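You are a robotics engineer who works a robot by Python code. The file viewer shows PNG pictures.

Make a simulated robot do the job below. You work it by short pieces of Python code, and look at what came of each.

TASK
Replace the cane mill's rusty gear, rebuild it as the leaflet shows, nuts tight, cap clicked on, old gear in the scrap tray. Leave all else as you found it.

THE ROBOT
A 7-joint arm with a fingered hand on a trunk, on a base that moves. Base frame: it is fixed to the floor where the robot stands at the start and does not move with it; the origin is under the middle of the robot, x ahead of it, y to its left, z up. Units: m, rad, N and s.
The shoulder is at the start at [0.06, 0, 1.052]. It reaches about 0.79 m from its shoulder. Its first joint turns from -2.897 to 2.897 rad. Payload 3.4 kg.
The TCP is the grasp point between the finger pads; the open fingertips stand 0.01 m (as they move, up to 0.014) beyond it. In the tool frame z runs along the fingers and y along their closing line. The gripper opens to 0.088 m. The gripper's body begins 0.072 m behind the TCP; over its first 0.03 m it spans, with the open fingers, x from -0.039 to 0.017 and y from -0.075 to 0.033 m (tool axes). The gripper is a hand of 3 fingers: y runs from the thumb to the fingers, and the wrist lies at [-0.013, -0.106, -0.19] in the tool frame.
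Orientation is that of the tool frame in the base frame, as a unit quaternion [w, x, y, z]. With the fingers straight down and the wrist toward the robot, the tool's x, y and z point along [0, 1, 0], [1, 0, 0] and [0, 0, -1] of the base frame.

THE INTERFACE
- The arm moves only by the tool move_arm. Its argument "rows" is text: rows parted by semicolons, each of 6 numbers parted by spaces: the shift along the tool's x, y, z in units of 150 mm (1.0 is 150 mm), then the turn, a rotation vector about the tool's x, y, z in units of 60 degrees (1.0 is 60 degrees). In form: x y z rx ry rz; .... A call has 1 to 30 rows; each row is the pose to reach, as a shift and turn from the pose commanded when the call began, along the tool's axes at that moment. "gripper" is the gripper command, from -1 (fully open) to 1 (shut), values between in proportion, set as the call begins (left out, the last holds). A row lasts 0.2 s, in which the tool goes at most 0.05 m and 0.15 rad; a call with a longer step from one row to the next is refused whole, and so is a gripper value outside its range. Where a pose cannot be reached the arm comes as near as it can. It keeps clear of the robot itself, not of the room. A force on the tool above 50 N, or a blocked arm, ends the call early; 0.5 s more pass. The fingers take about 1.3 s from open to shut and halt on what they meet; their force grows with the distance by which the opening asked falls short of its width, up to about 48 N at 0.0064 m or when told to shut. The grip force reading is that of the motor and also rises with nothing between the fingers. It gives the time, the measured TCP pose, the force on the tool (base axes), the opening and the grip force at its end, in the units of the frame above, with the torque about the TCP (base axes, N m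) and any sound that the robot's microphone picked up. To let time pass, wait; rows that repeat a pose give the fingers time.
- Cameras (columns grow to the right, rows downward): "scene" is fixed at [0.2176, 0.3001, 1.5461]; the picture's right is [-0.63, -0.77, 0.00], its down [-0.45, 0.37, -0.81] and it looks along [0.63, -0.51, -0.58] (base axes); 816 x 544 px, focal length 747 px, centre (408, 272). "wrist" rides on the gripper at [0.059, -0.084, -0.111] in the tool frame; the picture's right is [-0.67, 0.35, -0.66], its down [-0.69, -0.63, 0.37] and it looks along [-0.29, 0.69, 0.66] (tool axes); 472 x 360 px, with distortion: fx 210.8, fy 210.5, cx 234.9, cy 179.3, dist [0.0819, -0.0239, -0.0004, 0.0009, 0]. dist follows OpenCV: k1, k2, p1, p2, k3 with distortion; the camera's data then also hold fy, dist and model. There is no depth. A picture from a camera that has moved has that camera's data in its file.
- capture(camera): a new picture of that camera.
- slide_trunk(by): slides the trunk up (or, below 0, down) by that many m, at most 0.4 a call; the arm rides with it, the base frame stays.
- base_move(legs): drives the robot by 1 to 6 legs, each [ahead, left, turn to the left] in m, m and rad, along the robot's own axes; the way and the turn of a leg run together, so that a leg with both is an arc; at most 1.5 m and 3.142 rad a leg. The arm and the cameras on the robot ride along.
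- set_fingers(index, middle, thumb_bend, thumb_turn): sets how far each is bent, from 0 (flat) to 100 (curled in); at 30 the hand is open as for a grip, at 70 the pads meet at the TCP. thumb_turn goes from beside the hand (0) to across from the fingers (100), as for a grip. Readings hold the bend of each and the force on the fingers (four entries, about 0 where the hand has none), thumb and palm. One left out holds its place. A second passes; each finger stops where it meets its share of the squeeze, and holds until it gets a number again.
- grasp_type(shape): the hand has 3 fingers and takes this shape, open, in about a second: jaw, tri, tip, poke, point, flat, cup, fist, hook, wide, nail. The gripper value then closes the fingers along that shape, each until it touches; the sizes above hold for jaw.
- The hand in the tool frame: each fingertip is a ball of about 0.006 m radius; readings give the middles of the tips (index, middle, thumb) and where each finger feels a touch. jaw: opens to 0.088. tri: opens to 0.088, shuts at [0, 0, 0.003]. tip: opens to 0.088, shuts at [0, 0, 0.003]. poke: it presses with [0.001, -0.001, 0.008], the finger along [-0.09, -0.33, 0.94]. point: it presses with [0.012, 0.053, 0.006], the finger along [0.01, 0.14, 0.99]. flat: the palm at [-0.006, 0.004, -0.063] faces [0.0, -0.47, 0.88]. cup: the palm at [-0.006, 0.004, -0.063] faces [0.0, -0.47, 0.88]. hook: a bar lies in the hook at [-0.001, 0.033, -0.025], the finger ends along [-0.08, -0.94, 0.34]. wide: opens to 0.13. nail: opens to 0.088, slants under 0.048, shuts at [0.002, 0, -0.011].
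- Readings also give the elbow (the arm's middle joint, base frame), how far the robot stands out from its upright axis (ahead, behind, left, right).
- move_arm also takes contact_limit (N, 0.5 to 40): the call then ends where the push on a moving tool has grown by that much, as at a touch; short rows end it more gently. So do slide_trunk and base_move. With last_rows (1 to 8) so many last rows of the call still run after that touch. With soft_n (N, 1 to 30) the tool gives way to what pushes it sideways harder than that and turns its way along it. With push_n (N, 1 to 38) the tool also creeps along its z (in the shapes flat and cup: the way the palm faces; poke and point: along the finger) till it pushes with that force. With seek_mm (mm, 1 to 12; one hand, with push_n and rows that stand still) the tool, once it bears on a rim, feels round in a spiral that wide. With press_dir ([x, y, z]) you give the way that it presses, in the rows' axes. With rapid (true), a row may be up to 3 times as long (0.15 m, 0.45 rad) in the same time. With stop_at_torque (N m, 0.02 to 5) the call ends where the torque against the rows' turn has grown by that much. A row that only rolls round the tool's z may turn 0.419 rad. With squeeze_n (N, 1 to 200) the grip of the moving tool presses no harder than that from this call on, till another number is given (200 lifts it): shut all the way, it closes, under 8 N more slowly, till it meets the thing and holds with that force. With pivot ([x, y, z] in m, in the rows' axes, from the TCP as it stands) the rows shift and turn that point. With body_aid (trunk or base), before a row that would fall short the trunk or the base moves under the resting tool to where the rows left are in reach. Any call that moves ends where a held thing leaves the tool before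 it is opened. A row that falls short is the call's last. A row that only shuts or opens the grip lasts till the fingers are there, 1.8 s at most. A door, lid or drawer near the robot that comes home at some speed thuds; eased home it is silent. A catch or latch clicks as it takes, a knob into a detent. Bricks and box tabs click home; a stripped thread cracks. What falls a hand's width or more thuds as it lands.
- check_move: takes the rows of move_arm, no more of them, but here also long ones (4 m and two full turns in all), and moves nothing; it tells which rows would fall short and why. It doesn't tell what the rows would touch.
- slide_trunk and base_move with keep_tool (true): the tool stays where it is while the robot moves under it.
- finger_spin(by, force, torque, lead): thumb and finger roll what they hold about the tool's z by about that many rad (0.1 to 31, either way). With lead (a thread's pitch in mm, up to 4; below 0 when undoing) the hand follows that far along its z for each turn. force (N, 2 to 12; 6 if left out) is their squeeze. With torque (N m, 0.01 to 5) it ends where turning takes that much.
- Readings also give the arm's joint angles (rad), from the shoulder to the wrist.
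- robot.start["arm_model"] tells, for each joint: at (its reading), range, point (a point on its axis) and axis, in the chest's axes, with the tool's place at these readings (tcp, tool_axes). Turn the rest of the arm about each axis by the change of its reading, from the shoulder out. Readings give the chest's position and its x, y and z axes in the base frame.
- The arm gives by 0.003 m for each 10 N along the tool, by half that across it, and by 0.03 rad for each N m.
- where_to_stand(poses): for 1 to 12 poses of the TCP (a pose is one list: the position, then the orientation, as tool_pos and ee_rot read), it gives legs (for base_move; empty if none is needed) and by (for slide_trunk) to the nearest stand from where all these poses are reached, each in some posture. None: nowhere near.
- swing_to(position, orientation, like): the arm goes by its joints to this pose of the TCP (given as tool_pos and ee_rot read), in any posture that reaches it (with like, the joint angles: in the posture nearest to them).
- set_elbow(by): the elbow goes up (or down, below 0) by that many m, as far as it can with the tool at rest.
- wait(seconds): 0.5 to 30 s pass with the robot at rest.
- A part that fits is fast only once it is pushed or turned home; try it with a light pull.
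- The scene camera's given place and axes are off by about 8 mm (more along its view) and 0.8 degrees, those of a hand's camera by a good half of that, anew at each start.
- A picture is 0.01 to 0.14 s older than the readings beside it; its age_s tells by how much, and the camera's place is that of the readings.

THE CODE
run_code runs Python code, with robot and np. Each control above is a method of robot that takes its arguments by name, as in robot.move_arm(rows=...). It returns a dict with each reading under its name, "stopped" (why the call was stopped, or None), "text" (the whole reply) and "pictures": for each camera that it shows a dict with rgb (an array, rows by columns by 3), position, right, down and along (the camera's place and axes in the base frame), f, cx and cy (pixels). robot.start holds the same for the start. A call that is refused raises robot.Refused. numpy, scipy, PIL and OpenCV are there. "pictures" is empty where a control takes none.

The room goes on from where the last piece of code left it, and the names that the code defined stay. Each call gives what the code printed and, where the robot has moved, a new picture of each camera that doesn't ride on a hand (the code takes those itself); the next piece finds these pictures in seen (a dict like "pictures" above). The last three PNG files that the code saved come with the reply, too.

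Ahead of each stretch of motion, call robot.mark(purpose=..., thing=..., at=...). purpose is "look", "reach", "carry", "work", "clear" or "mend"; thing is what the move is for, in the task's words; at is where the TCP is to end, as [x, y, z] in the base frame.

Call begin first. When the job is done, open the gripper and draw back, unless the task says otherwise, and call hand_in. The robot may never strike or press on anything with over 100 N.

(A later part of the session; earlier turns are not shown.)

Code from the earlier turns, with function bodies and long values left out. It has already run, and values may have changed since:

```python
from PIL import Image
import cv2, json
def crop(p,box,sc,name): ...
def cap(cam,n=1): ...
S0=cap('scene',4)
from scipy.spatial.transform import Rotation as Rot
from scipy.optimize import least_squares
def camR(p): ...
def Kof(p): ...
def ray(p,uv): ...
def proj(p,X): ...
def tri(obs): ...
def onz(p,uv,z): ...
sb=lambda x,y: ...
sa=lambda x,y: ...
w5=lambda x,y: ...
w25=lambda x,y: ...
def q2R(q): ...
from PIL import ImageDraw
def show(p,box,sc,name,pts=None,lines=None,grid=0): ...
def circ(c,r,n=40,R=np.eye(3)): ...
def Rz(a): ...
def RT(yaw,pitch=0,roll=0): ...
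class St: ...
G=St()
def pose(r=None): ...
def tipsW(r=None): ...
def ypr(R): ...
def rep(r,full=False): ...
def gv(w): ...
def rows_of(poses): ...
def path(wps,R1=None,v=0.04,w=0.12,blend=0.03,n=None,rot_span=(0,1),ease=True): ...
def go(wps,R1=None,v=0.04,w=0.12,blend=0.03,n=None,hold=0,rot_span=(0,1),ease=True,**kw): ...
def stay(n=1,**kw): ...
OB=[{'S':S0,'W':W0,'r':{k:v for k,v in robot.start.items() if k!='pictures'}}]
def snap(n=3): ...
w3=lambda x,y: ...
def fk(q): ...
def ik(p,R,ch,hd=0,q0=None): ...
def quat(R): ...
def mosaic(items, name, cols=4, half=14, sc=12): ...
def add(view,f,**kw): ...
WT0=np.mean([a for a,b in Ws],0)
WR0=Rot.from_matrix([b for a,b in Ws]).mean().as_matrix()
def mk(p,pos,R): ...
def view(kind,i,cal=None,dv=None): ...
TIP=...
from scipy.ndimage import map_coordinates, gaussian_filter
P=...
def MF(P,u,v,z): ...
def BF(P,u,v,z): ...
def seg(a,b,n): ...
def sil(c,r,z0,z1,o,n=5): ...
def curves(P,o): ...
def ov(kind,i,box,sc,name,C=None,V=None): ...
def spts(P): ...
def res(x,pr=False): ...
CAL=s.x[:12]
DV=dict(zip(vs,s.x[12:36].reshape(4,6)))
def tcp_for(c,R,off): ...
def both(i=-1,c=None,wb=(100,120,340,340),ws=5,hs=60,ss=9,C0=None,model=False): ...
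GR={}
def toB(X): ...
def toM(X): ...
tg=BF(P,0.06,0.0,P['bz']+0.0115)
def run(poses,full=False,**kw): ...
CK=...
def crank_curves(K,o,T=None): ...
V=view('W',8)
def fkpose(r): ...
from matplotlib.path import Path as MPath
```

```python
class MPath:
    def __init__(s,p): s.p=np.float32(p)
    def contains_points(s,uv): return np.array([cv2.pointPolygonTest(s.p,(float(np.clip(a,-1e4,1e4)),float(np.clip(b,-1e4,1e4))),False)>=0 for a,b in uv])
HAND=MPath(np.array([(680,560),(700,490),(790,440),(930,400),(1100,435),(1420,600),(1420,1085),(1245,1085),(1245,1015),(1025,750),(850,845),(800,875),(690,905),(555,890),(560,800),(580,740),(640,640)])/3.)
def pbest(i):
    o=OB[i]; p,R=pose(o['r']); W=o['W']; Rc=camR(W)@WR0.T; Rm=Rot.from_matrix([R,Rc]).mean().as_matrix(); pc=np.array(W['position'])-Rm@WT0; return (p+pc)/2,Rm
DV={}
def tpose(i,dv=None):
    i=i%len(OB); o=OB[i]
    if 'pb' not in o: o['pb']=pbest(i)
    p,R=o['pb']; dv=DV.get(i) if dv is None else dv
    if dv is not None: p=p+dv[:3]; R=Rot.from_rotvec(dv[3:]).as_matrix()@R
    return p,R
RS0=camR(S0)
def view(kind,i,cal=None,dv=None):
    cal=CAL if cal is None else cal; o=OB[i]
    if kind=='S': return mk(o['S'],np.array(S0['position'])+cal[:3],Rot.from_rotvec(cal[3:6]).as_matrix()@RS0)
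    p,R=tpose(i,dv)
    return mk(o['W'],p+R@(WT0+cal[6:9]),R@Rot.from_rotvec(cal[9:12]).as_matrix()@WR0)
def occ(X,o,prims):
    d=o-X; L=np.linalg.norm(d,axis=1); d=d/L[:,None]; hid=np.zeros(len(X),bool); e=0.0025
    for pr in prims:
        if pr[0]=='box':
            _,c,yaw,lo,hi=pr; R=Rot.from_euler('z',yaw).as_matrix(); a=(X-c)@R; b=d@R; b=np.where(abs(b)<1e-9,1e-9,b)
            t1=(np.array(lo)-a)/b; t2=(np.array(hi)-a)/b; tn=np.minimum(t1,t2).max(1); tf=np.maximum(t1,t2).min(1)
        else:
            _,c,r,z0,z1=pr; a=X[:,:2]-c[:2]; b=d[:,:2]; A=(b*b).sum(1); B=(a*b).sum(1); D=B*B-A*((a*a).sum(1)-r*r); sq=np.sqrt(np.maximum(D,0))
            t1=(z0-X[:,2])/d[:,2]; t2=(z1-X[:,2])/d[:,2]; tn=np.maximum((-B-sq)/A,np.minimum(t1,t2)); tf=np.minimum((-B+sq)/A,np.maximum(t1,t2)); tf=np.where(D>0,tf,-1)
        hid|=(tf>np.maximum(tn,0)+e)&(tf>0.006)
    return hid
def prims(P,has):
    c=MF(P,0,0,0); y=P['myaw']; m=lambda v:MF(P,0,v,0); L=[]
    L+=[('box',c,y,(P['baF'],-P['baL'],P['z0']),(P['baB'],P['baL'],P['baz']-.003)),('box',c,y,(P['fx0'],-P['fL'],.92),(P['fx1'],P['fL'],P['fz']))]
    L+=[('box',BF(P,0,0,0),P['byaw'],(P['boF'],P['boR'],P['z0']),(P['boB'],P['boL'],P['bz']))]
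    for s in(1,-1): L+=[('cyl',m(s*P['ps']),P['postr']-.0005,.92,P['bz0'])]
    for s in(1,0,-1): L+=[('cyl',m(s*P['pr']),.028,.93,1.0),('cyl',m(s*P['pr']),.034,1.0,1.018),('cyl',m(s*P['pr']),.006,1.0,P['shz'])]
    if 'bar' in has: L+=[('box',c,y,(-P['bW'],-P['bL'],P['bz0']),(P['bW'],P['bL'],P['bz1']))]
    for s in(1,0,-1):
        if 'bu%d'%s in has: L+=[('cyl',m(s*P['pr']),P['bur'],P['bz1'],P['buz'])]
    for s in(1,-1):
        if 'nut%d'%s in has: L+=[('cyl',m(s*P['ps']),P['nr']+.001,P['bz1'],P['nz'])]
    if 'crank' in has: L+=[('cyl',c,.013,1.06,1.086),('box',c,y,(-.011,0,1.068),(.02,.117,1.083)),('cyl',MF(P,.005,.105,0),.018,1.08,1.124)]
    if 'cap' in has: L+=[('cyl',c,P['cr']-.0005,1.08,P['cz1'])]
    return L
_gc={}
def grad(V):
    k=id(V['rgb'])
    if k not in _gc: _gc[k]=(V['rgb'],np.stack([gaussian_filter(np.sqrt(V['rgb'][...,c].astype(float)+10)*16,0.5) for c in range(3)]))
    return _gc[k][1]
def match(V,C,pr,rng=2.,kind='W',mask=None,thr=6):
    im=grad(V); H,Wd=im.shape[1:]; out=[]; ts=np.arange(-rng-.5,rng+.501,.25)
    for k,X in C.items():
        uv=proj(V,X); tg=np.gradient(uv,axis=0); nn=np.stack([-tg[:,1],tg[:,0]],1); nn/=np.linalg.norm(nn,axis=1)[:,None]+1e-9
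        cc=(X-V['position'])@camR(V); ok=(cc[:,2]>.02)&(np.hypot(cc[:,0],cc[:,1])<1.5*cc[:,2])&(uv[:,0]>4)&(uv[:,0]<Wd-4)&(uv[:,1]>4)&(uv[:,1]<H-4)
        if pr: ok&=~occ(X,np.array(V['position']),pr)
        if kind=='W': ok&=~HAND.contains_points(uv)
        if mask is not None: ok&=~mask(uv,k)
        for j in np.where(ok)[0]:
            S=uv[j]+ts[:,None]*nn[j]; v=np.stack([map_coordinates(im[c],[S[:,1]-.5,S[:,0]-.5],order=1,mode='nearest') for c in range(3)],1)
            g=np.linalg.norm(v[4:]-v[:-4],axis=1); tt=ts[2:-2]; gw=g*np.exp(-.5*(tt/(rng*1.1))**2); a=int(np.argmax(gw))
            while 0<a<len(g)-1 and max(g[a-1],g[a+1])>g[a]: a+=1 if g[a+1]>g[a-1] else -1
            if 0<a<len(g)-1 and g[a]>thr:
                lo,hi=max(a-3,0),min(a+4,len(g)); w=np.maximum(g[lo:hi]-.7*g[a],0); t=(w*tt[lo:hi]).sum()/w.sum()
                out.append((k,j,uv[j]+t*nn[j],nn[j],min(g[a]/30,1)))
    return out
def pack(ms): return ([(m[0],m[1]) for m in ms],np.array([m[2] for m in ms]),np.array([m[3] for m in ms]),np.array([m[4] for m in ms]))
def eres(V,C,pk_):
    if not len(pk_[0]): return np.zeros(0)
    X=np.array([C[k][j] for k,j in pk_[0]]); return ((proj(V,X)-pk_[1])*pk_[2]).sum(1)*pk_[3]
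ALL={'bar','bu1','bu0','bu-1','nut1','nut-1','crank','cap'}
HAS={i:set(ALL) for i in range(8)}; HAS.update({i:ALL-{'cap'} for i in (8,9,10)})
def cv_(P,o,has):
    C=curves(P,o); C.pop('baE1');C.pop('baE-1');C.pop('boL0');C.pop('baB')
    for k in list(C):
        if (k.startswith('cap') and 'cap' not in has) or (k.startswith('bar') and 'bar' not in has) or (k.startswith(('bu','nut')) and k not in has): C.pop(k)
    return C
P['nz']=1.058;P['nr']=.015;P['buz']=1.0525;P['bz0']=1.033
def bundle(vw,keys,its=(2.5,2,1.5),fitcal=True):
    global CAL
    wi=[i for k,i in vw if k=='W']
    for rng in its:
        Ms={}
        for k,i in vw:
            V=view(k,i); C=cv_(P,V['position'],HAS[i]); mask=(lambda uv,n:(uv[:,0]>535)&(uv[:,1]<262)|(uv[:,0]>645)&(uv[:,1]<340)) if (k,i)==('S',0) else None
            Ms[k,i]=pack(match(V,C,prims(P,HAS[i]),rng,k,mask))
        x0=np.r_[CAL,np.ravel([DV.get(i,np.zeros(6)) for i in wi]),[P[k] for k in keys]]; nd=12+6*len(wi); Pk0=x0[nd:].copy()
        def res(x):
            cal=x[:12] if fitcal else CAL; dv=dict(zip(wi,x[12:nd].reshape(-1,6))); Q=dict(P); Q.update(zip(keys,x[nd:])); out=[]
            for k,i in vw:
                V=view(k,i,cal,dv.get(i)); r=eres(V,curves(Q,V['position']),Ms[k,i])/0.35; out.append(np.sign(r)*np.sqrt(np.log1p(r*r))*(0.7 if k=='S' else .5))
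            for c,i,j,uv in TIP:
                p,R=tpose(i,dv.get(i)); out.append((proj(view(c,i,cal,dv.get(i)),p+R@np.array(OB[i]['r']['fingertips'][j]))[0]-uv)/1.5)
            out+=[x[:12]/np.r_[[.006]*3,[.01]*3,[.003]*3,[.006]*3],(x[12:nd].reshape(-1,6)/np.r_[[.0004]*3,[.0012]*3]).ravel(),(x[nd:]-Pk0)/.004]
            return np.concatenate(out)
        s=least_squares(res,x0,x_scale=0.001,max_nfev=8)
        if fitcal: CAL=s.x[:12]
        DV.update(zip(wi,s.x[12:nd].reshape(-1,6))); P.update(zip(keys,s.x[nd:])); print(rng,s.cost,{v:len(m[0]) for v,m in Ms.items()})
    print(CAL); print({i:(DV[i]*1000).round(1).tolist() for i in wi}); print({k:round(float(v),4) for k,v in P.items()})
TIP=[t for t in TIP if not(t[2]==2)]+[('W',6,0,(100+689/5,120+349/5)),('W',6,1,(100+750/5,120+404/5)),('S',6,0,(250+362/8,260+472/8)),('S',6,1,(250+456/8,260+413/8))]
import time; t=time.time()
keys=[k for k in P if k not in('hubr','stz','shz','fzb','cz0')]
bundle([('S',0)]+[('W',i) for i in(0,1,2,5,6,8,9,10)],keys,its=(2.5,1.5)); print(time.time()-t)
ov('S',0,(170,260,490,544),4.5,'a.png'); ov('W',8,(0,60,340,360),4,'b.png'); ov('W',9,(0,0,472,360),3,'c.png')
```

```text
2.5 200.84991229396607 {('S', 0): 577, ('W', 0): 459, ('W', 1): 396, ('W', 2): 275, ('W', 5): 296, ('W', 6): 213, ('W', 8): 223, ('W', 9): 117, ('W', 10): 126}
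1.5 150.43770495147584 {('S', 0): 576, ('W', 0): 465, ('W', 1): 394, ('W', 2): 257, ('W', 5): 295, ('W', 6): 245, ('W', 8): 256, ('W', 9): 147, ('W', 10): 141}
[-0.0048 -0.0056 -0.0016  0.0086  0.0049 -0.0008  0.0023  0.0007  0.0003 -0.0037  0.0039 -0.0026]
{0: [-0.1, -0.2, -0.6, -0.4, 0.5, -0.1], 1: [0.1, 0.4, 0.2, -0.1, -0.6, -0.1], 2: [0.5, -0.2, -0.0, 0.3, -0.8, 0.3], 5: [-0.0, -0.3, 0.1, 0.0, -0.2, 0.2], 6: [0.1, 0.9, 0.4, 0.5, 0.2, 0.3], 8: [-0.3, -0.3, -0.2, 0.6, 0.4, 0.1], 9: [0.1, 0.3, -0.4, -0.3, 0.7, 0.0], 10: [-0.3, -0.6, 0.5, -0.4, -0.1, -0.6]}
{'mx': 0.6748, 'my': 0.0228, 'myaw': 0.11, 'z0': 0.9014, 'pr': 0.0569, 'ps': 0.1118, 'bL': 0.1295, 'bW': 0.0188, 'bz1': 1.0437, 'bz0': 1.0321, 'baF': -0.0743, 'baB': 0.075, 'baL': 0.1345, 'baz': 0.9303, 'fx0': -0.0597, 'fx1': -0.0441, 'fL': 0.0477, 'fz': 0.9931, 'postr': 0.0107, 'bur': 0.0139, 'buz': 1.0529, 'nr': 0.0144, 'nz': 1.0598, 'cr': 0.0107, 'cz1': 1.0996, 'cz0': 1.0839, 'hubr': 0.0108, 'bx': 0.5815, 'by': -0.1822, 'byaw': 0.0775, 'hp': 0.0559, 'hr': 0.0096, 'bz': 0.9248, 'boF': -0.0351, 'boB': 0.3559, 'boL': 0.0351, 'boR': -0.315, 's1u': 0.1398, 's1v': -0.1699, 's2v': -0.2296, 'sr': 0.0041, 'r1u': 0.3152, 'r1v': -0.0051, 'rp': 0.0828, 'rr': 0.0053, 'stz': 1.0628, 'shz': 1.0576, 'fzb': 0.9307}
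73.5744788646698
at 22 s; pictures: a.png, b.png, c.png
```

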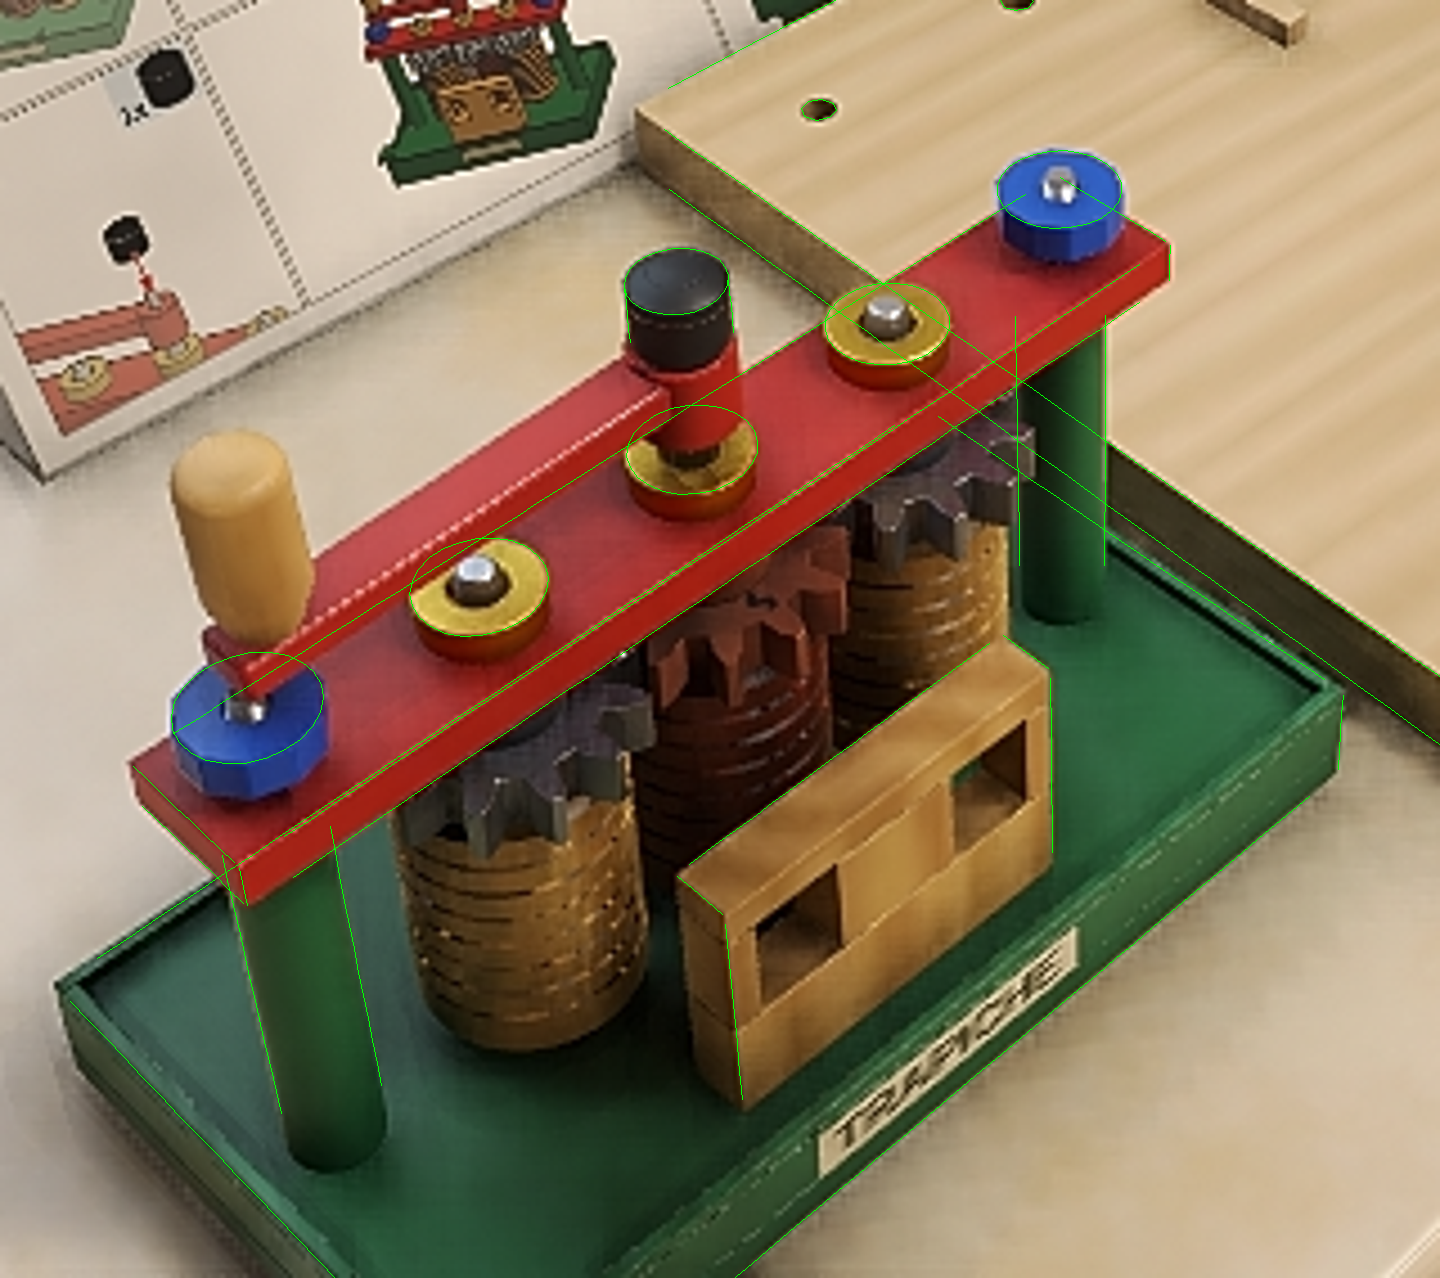

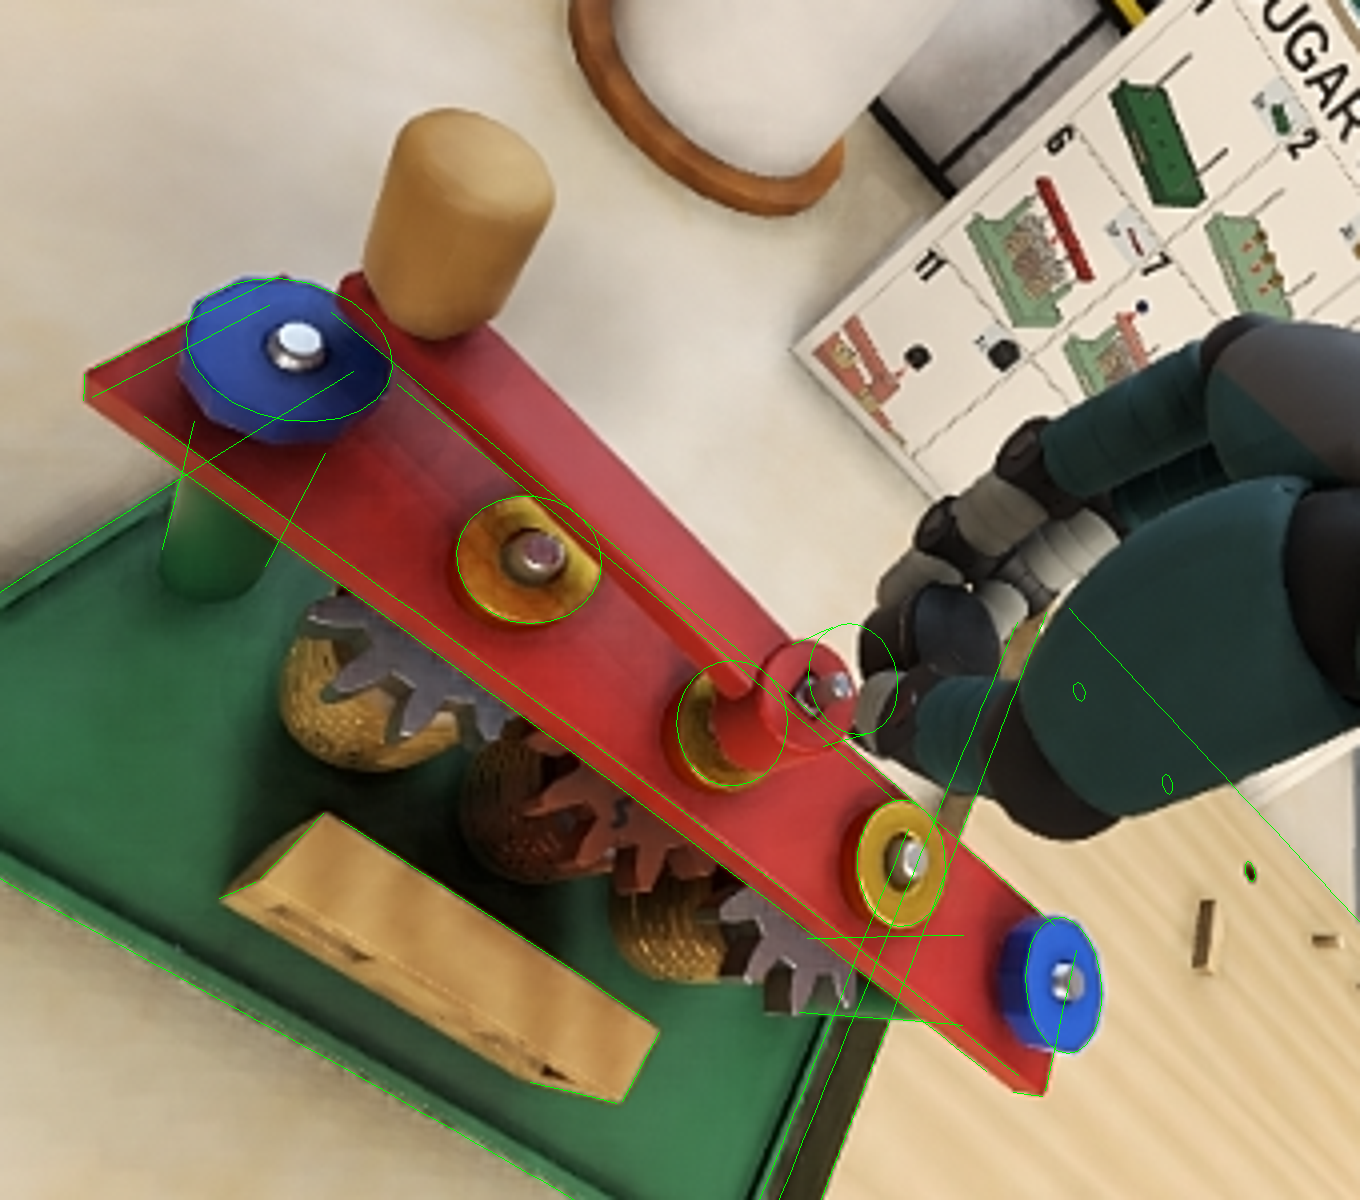

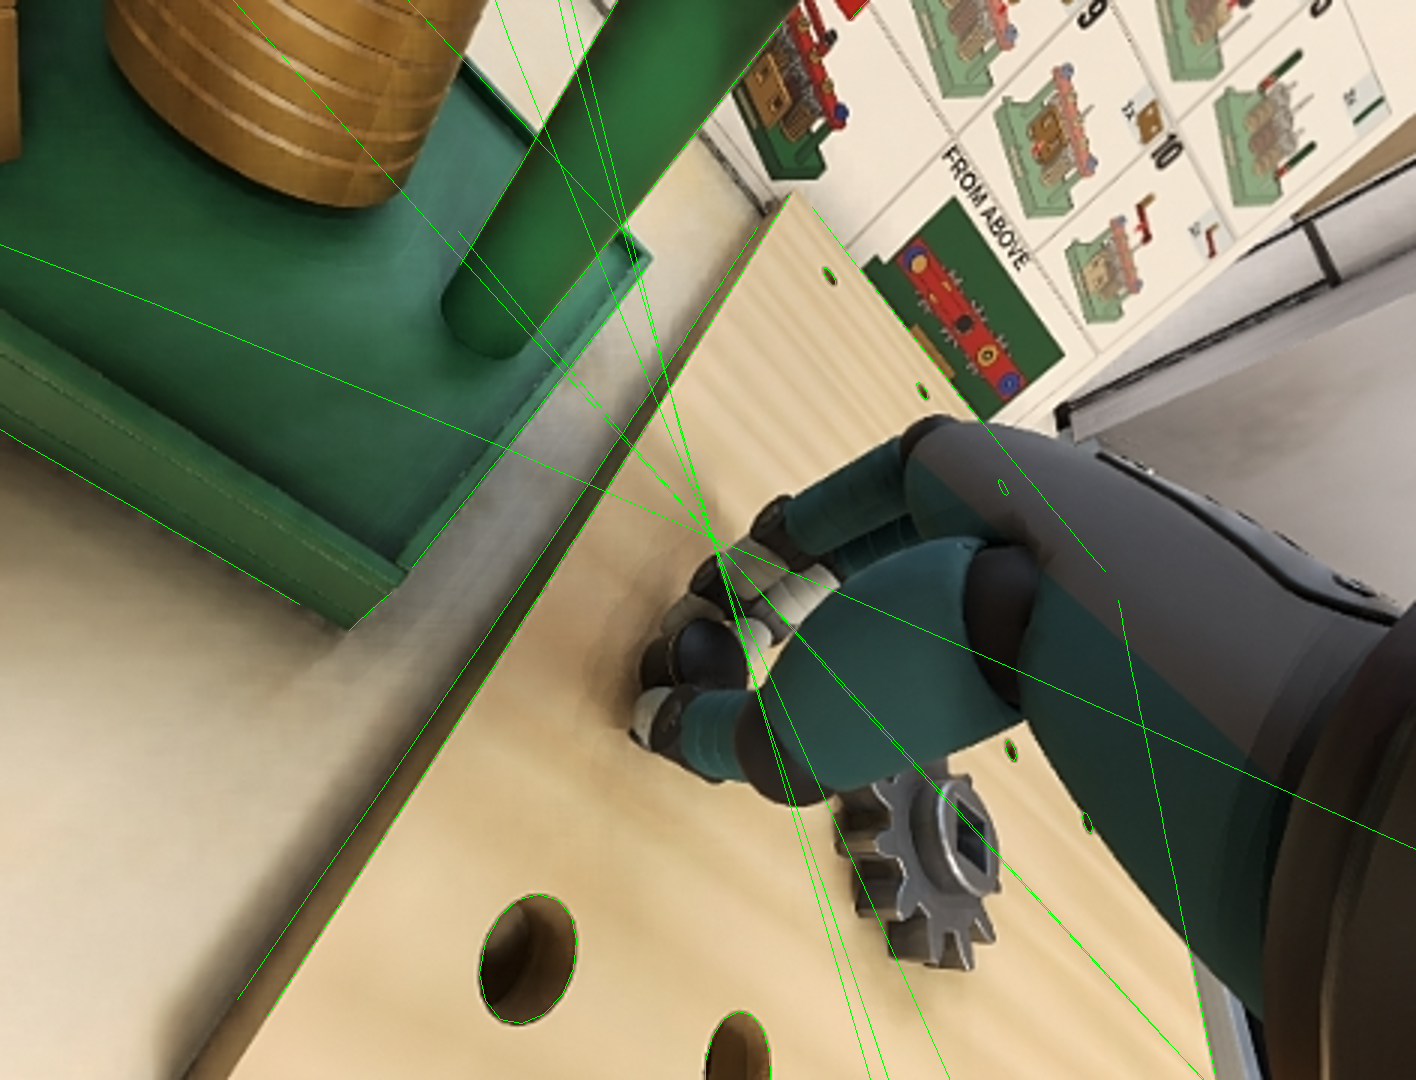

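```python
def show(p,box,sc,name,pts=None,lines=None,grid=0):
    box=tuple(int(b) for b in box)
    im=Image.fromarray(p['rgb']).crop(box); im=im.resize((int(im.width*sc),int(im.height*sc)),Image.BICUBIC); d=ImageDraw.Draw(im)
    if pts is not None:
        for u,v in proj(p,pts):
            x,y=(u-box[0])*sc,(v-box[1])*sc; d.line([x-6,y,x+6,y],fill=(0,255,255)); d.line([x,y-6,x,y+6],fill=(0,255,255))
    for L in (lines or []):
        cc=(L-p['position'])@camR(p); ok=(cc[:,2]>.01)&(np.hypot(cc[:,0],cc[:,1])<1.6*cc[:,2]); uv=(proj(p,L)-np.array(box[:2]))*sc
        for j in range(len(L)-1):
            if ok[j] and ok[j+1]: d.line([tuple(uv[j]),tuple(uv[j+1])],fill=(0,255,0))
    if name: im.save(name)
    return im
def efit(K,keys,fn,vw,its=(3,2,1.5),prior=.004,prf=None,mask=None,kinds=None,pts=None):
    K=dict(K); Vs=[view(*v) for v in vw]; K0=np.array([K[k] for k in keys]); pr_=np.array([prior.get(k,.004) if isinstance(prior,dict) else prior for k in keys])
    for rng in its:
        Ms=[pack(match(V,fn(K,V['position']),prf(K) if prf else None,rng,(kinds or v[0]),(lambda uv,n,V=V,v=v:mask(uv,n,V,v)) if mask else None)) for V,v in zip(Vs,vw)]
        def res(x):
            Q=dict(K); Q.update(zip(keys,x)); out=[(x-K0)/pr_]
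            for V,M in zip(Vs,Ms):
                r=eres(V,fn(Q,V['position']),M)/.35; out.append(np.sign(r)*np.sqrt(np.log1p(r*r)))
            return np.concatenate(out)
        s=least_squares(res,[K[k] for k in keys],x_scale=.001,max_nfev=25); K.update(zip(keys,map(float,s.x)))
    print('n',[len(M[0]) for M in Ms],'cost',round(s.cost,1),{k:round(K[k],4) for k in keys}); return K
def arc(c,r,o,a0,a1,n=14,R=np.eye(3)):
    d=R.T@(o-c); a=np.arctan2(d[1],d[0])+np.radians(np.linspace(a0,a1,n)); return c+np.stack([r*np.cos(a),r*np.sin(a),0*a],1)@R.T
# crank in world: hub top centre x,y,z; yaw a; droop d; roll e
def crankR(K): return Rot.from_euler('ZXY',[K['a'],K['d'],K['e']]).as_matrix()
def crank_curves(K,o):
    R=crankR(K); c=np.array([K['x'],K['y'],K['z']]); m=lambda u,v,z:c+R@np.array([u,v,z]); w=K['aw']; C={}
    C['h1']=arc(c,K['hr'],o,95,265,R=R); C['h0']=arc(m(0,0,-K['hh']),K['hr'],o,-10,75,R=R)
    C['N1']=seg(m(-w,.012,-K['a1']),m(-w,K['aL'],-K['a1']),25); C['N0']=seg(m(-w,.025,-K['a0']),m(-w,K['aL'],-K['a0']),25); C['F1']=seg(m(w,.015,-K['a1']),m(w,.085,-K['a1']),25)
    C['E0']=seg(m(-w,K['aL'],-K['a0']),m(w,K['aL'],-K['a0']),5); C['E1']=seg(m(-w,K['aL'],-K['a1']),m(w,K['aL'],-K['a1']),5)
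    for j,l in enumerate(sil(np.zeros(3),K['hdr'],.008,.03,R.T@(o-m(0,K['hd'],0)),8)): C['hd%d'%j]=l@R.T+m(0,K['hd'],0)
    return C
print(tri([(view('S',10),(190+1055/8,310+200/8)),(view('W',8),(20+908/5,40+968/5))]),tri([(view('S',10),(190+1052/8,310+130/8)),(view('W',8),(20+952/5,40+958/5))]),tri([(view('S',10),(190+186/8,310+368/8)),(view('W',8),(20+497/5,40+295/5))]))
CK=dict(x=P['mx'],y=P['my'],z=1.0838,a=P['myaw']-np.radians(6.5),d=-.015,e=0,hr=.012,hh=.02,a1=.003,a0=.012,aw=.008,aL=.114,hd=.105,hdr=.0105)
CK=efit(CK,list(CK),crank_curves,[('S',10),('W',8)],prior=dict(a=.05,d=.03,e=.02),kinds='S')
V=view('S',10); ov('S',10,(190,310,360,440),8,'a.png',crank_curves(CK,V['position']))
V=view('W',8); ov('W',8,(20,40,260,290),5,'b.png',crank_curves(CK,V['position']))
```

```text
(array([0.6722, 0.0243, 1.0868]), [np.float64(0.2), np.float64(0.2)]) (array([0.674 , 0.0225, 1.0953]), [np.float64(0.0), np.float64(0.0)]) (array([0.6749, 0.1285, 1.1198]), [np.float64(0.2), np.float64(0.2)])
n [128, 118] cost 35.8 {'x': 0.6745, 'y': 0.0229, 'z': 1.0837, 'a': -0.0235, 'd': -0.0562, 'e': 0.0031, 'hr': 0.0117, 'hh': 0.0203, 'a1': 0.0019, 'a0': 0.0099, 'aw': 0.0075, 'aL': 0.1142, 'hd': 0.1035, 'hdr': 0.0107}
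at 22 s; pictures: a.png, b.png
```

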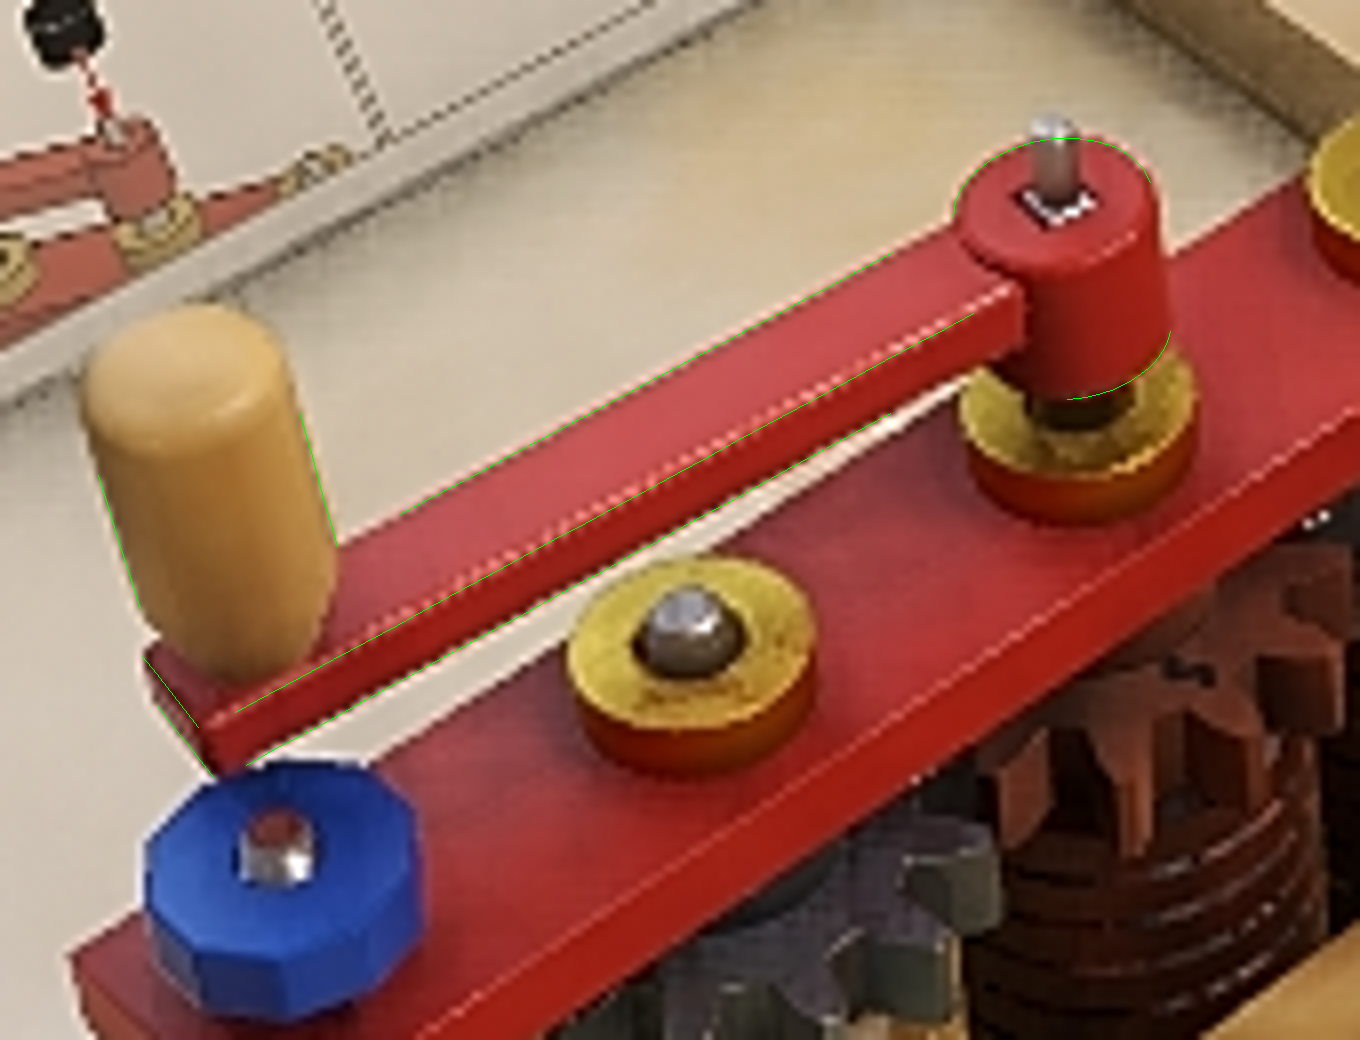

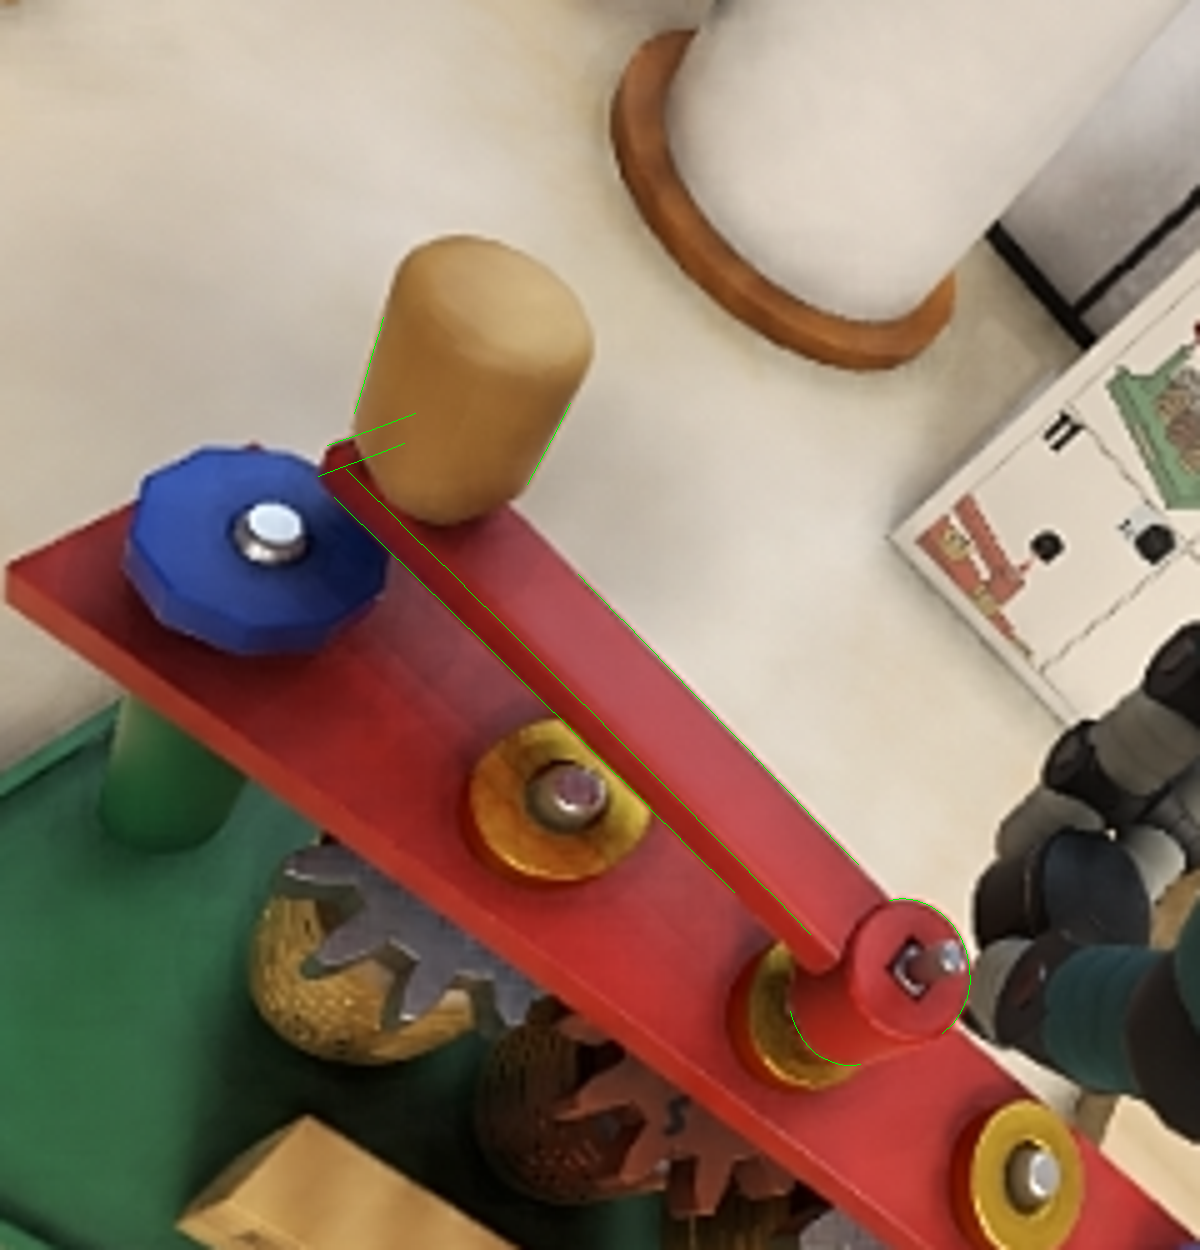

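```python
def release(w,n=1):
    return stay(n,gripper=gv(w))
Rk=crankR(CK); ck=np.array([CK['x'],CK['y'],CK['z']]); Rg=RT(np.degrees(CK['a']))
tg=tcp_for(ck+Rk@[0,0.033,-0.0058],Rg,[-0.0015,-0.0003,0.0028]); print(tg)
robot.mark(purpose='clear',thing='cap',at=list(G.cp+[0,0,.05])); release(0.04)
robot.mark(purpose='reach',thing='crank',at=list(tg))
go([G.cp+[0,0,0.19],[tg[0],tg[1],1.14],tg],Rg,blend=[0.08,0.04],v=0.045); snap(); HAS[len(OB)-1]=ALL-{'cap'}
both(C0=crank_curves(CK,view('S',0)['position']))
```

```text
[0.6756 0.057  1.0788]
t 24.7 p [ 0.6417 -0.1774  0.9352] rpy [-0.08  0.24 -0.16] cmd-p(mm) [-0.6 -0.2 -0.1] F [1.1, 0.3, 0.2] T [0.01, -0.05, 0.01] gap 0.0407 gf 0.1 ff [1.1, 0.1, 0.0, 0.0, 0.0, 0.1]   {'mean force': [0.21, 0.04, 0.92], 'touch': [[0.0078, 0.0284, 0.0101], None, None], "joints allow a turn about the tool's z of": [0.0, -2.967]}
t 28.7 p [0.6772 0.0562 1.0797] rpy [-0.24 -0.08 -1.3 ] cmd-p(mm) [-1.6  0.8 -0.9] F [0.2, 0.1, -0.2] T [0.02, -0.03, 0.0] gap 0.0402 gf 0.0 ff [0.1, 0.1, 0.0, 0.0, 0.0, 0.1]   {"joints allow a turn about the tool's z of": [1.745, -2.094]}
snap 11
at 29 s; pictures: scene, a.png, b.png
```

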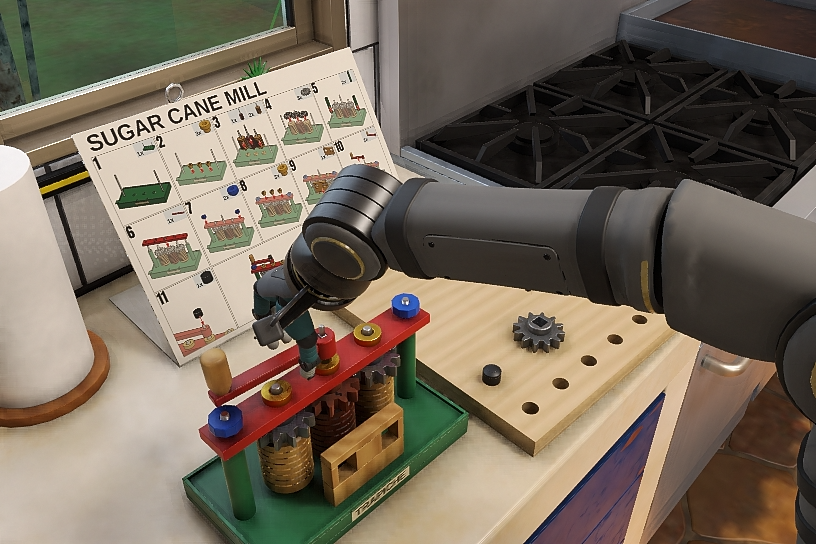

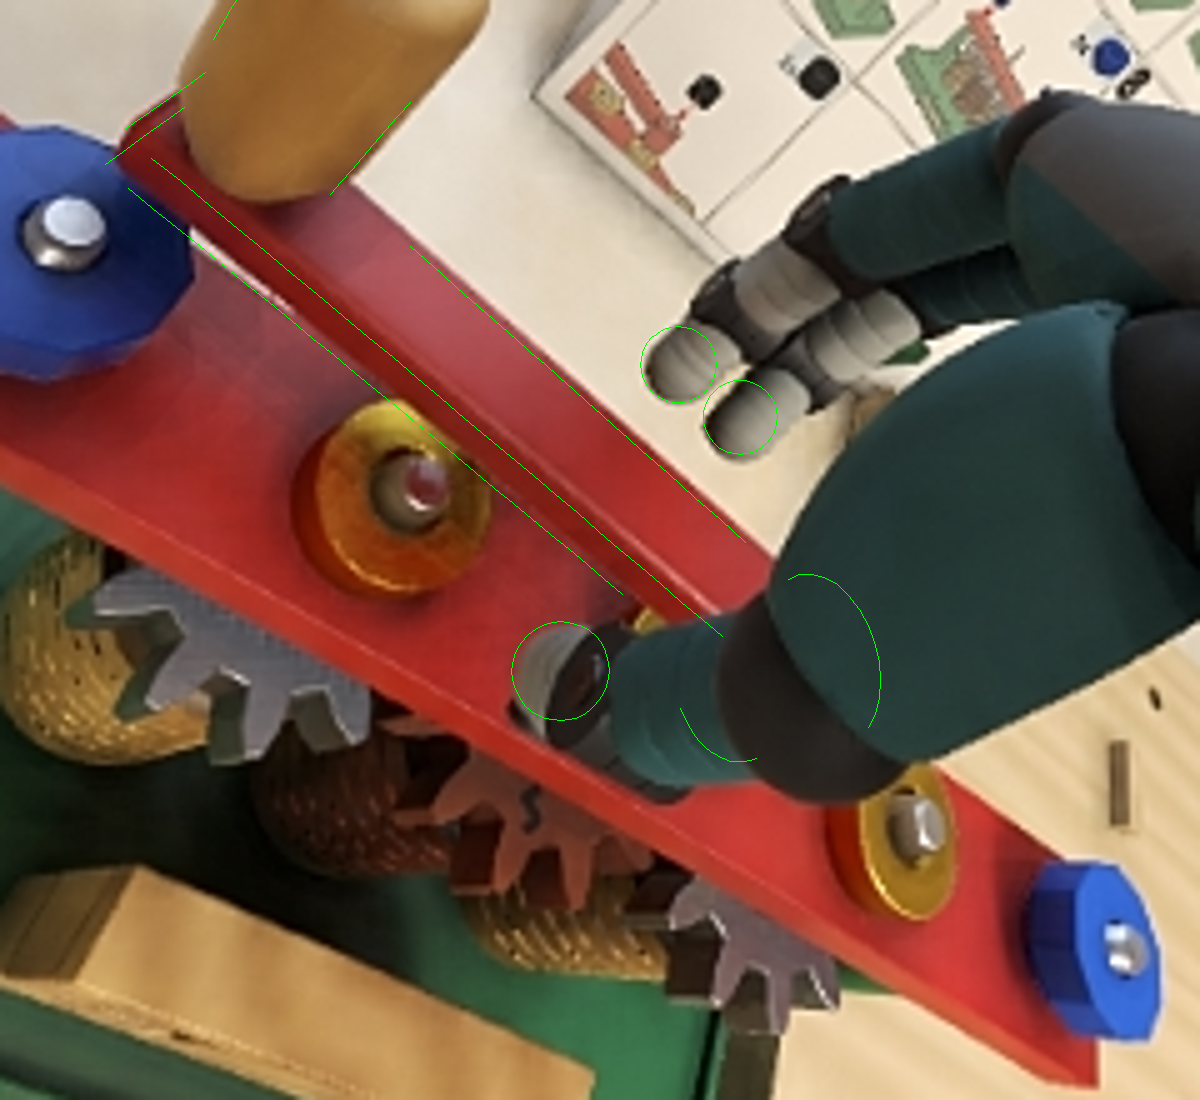

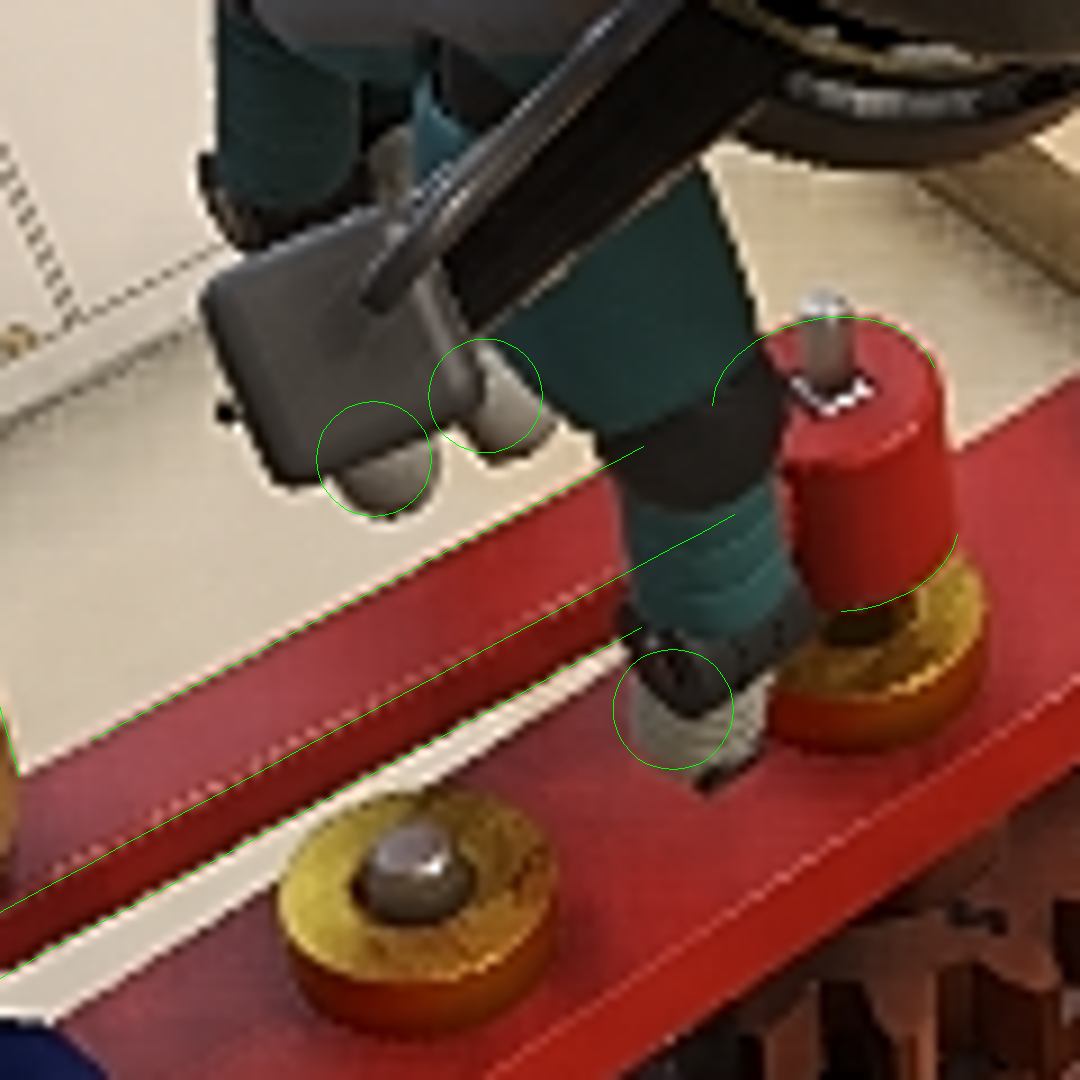

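```python
def locate(i=-1,has=None,pr=True):
    i=i%len(OB); has=HAS.setdefault(i,set(CUR)) if has is None else has
    x=DV.get(i,np.zeros(6))
    for rng in(2.5,1.5):
        V=view('W',i,dv=x); C=cv_(P,V['position'],has); M=pack(match(V,C,prims(P,has)+EXTRA,rng,'W'))
        def res(x):
            r=eres(view('W',i,dv=x),C,M)/.35; return np.r_[np.sign(r)*np.sqrt(np.log1p(r*r))*.5,x/np.r_[[.0005]*3,[.0013]*3]]
        x=least_squares(res,x,x_scale=.001,max_nfev=15).x
    DV[i]=x; p,R=tpose(i)
    if pr: print('view',i,'n',len(M[0]),'tool',p,ypr(R).round(2),'dv',(x*1000).round(1),'cmd-tool',((G.cp-p)*1000).round(1) if i==len(OB)-1 else '')
    return p,R
EXTRA=[]; CUR=ALL-{'cap'}
def tipsI(i=-1):
    p,R=tpose(i); return p+np.array(OB[i]['r']['fingertips'])@R.T
def both(i=-1,c=None,wb=(100,120,340,340),ws=5,hs=60,ss=9,C0=None,model=False):
    i=i%len(OB); T=tipsI(i); c=tpose(i)[0] if c is None else c
    for kind,name in(('W','a.png'),('S','b.png')):
        V=view(kind,i); C=cv_(P,V['position'],HAS.get(i,CUR)) if model else {}; C.update({'t%d'%j:circ(t,.006,R=camR(V)) for j,t in enumerate(T)}); C.update((C0(V['position']) if callable(C0) else C0) or {})
        if kind=='W': ov('W',i,wb,ws,name,C)
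        else:
            u,v=proj(V,c)[0].astype(int); ov('S',i,(u-hs,v-hs,u+hs,v+hs),ss,name,C)
locate()
robot.mark(purpose='reach',thing='crank',at=list(G.cp))
stay(1,gripper=1,squeeze_n=14); snap(); locate()
GR['crank']=dict(cp=G.cp.copy(),cR=G.cR.copy(),i=len(OB)-1)
if min(G.r['finger forces'][0],G.r['finger forces'][1],G.r['finger forces'][4])>1:
    robot.mark(purpose='work',thing='crank',at=list(G.cp+[0,0,.04]))
    go(G.cp+[0,0,0.04],v=0.006,contact_limit=6); snap(); locate()
both(hs=90,ss=6,wb=(60,60,340,320),ws=4.5)
```

```text
view 11 n 245 tool [0.6761 0.056  1.0793] [-0.19 -0.02 -1.34] dv [-0.9 -0.2 -0.7  0.6  0.1  0.4] cmd-tool [-0.5  1.1 -0.5]
t 30.6 p [0.6757 0.0572 1.0789] rpy [-0.24 -0.08 -1.3 ] cmd-p(mm) [-0.1 -0.2 -0.1] F [0.0, 0.1, 0.2] T [0.01, -0.01, 0.01] gap 0.0108 gf 13.8 ff [8.4, 4.4, 0.1, 0.0, 12.6, 0.0]   {'mean force': [0.22, 0.08, 0.01], 'touch': [[0.0052, 0.0058, 0.0036], [-0.0109, 0.0062, 0.0033], [0.0001, -0.0095, 0.0025]], "joints allow a turn about the tool's z of": [1.745, -2.094]}
snap 12
view 12 n 244 tool [0.6764 0.0563 1.0787] [-0.2  -0.06 -1.3 ] dv [ 0.  -0.2 -0.2 -0.  -0.3 -0.2] cmd-tool [-0.7  0.7  0.2]
t 33.0 p [0.6764 0.0574 1.1188] rpy [-0.24 -0.08 -1.3 ] cmd-p(mm) [-0.8 -0.4  0. ] F [-0.4, 0.1, -1.1] T [-0.04, -0.01, -0.01] gap 0.0104 gf 14.1 ff [9.0, 4.7, 0.0, 0.1, 13.7, 0.0]   {'touch': [[0.0055, 0.0063, 0.0035], [-0.0085, 0.0056, 0.0032], [0.001, -0.0106, 0.0024]], "joints allow a turn about the tool's z of": [1.571, -1.92]}
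snap 13
view 13 n 233 tool [0.6761 0.0569 1.1184] [-0.22 -0.02 -1.36] dv [-0.7 -0.4 -0.2  0.   0.2 -0.1] cmd-tool [-0.5  0.1  0.4]
at 33 s; pictures: scene, a.png, b.png
```

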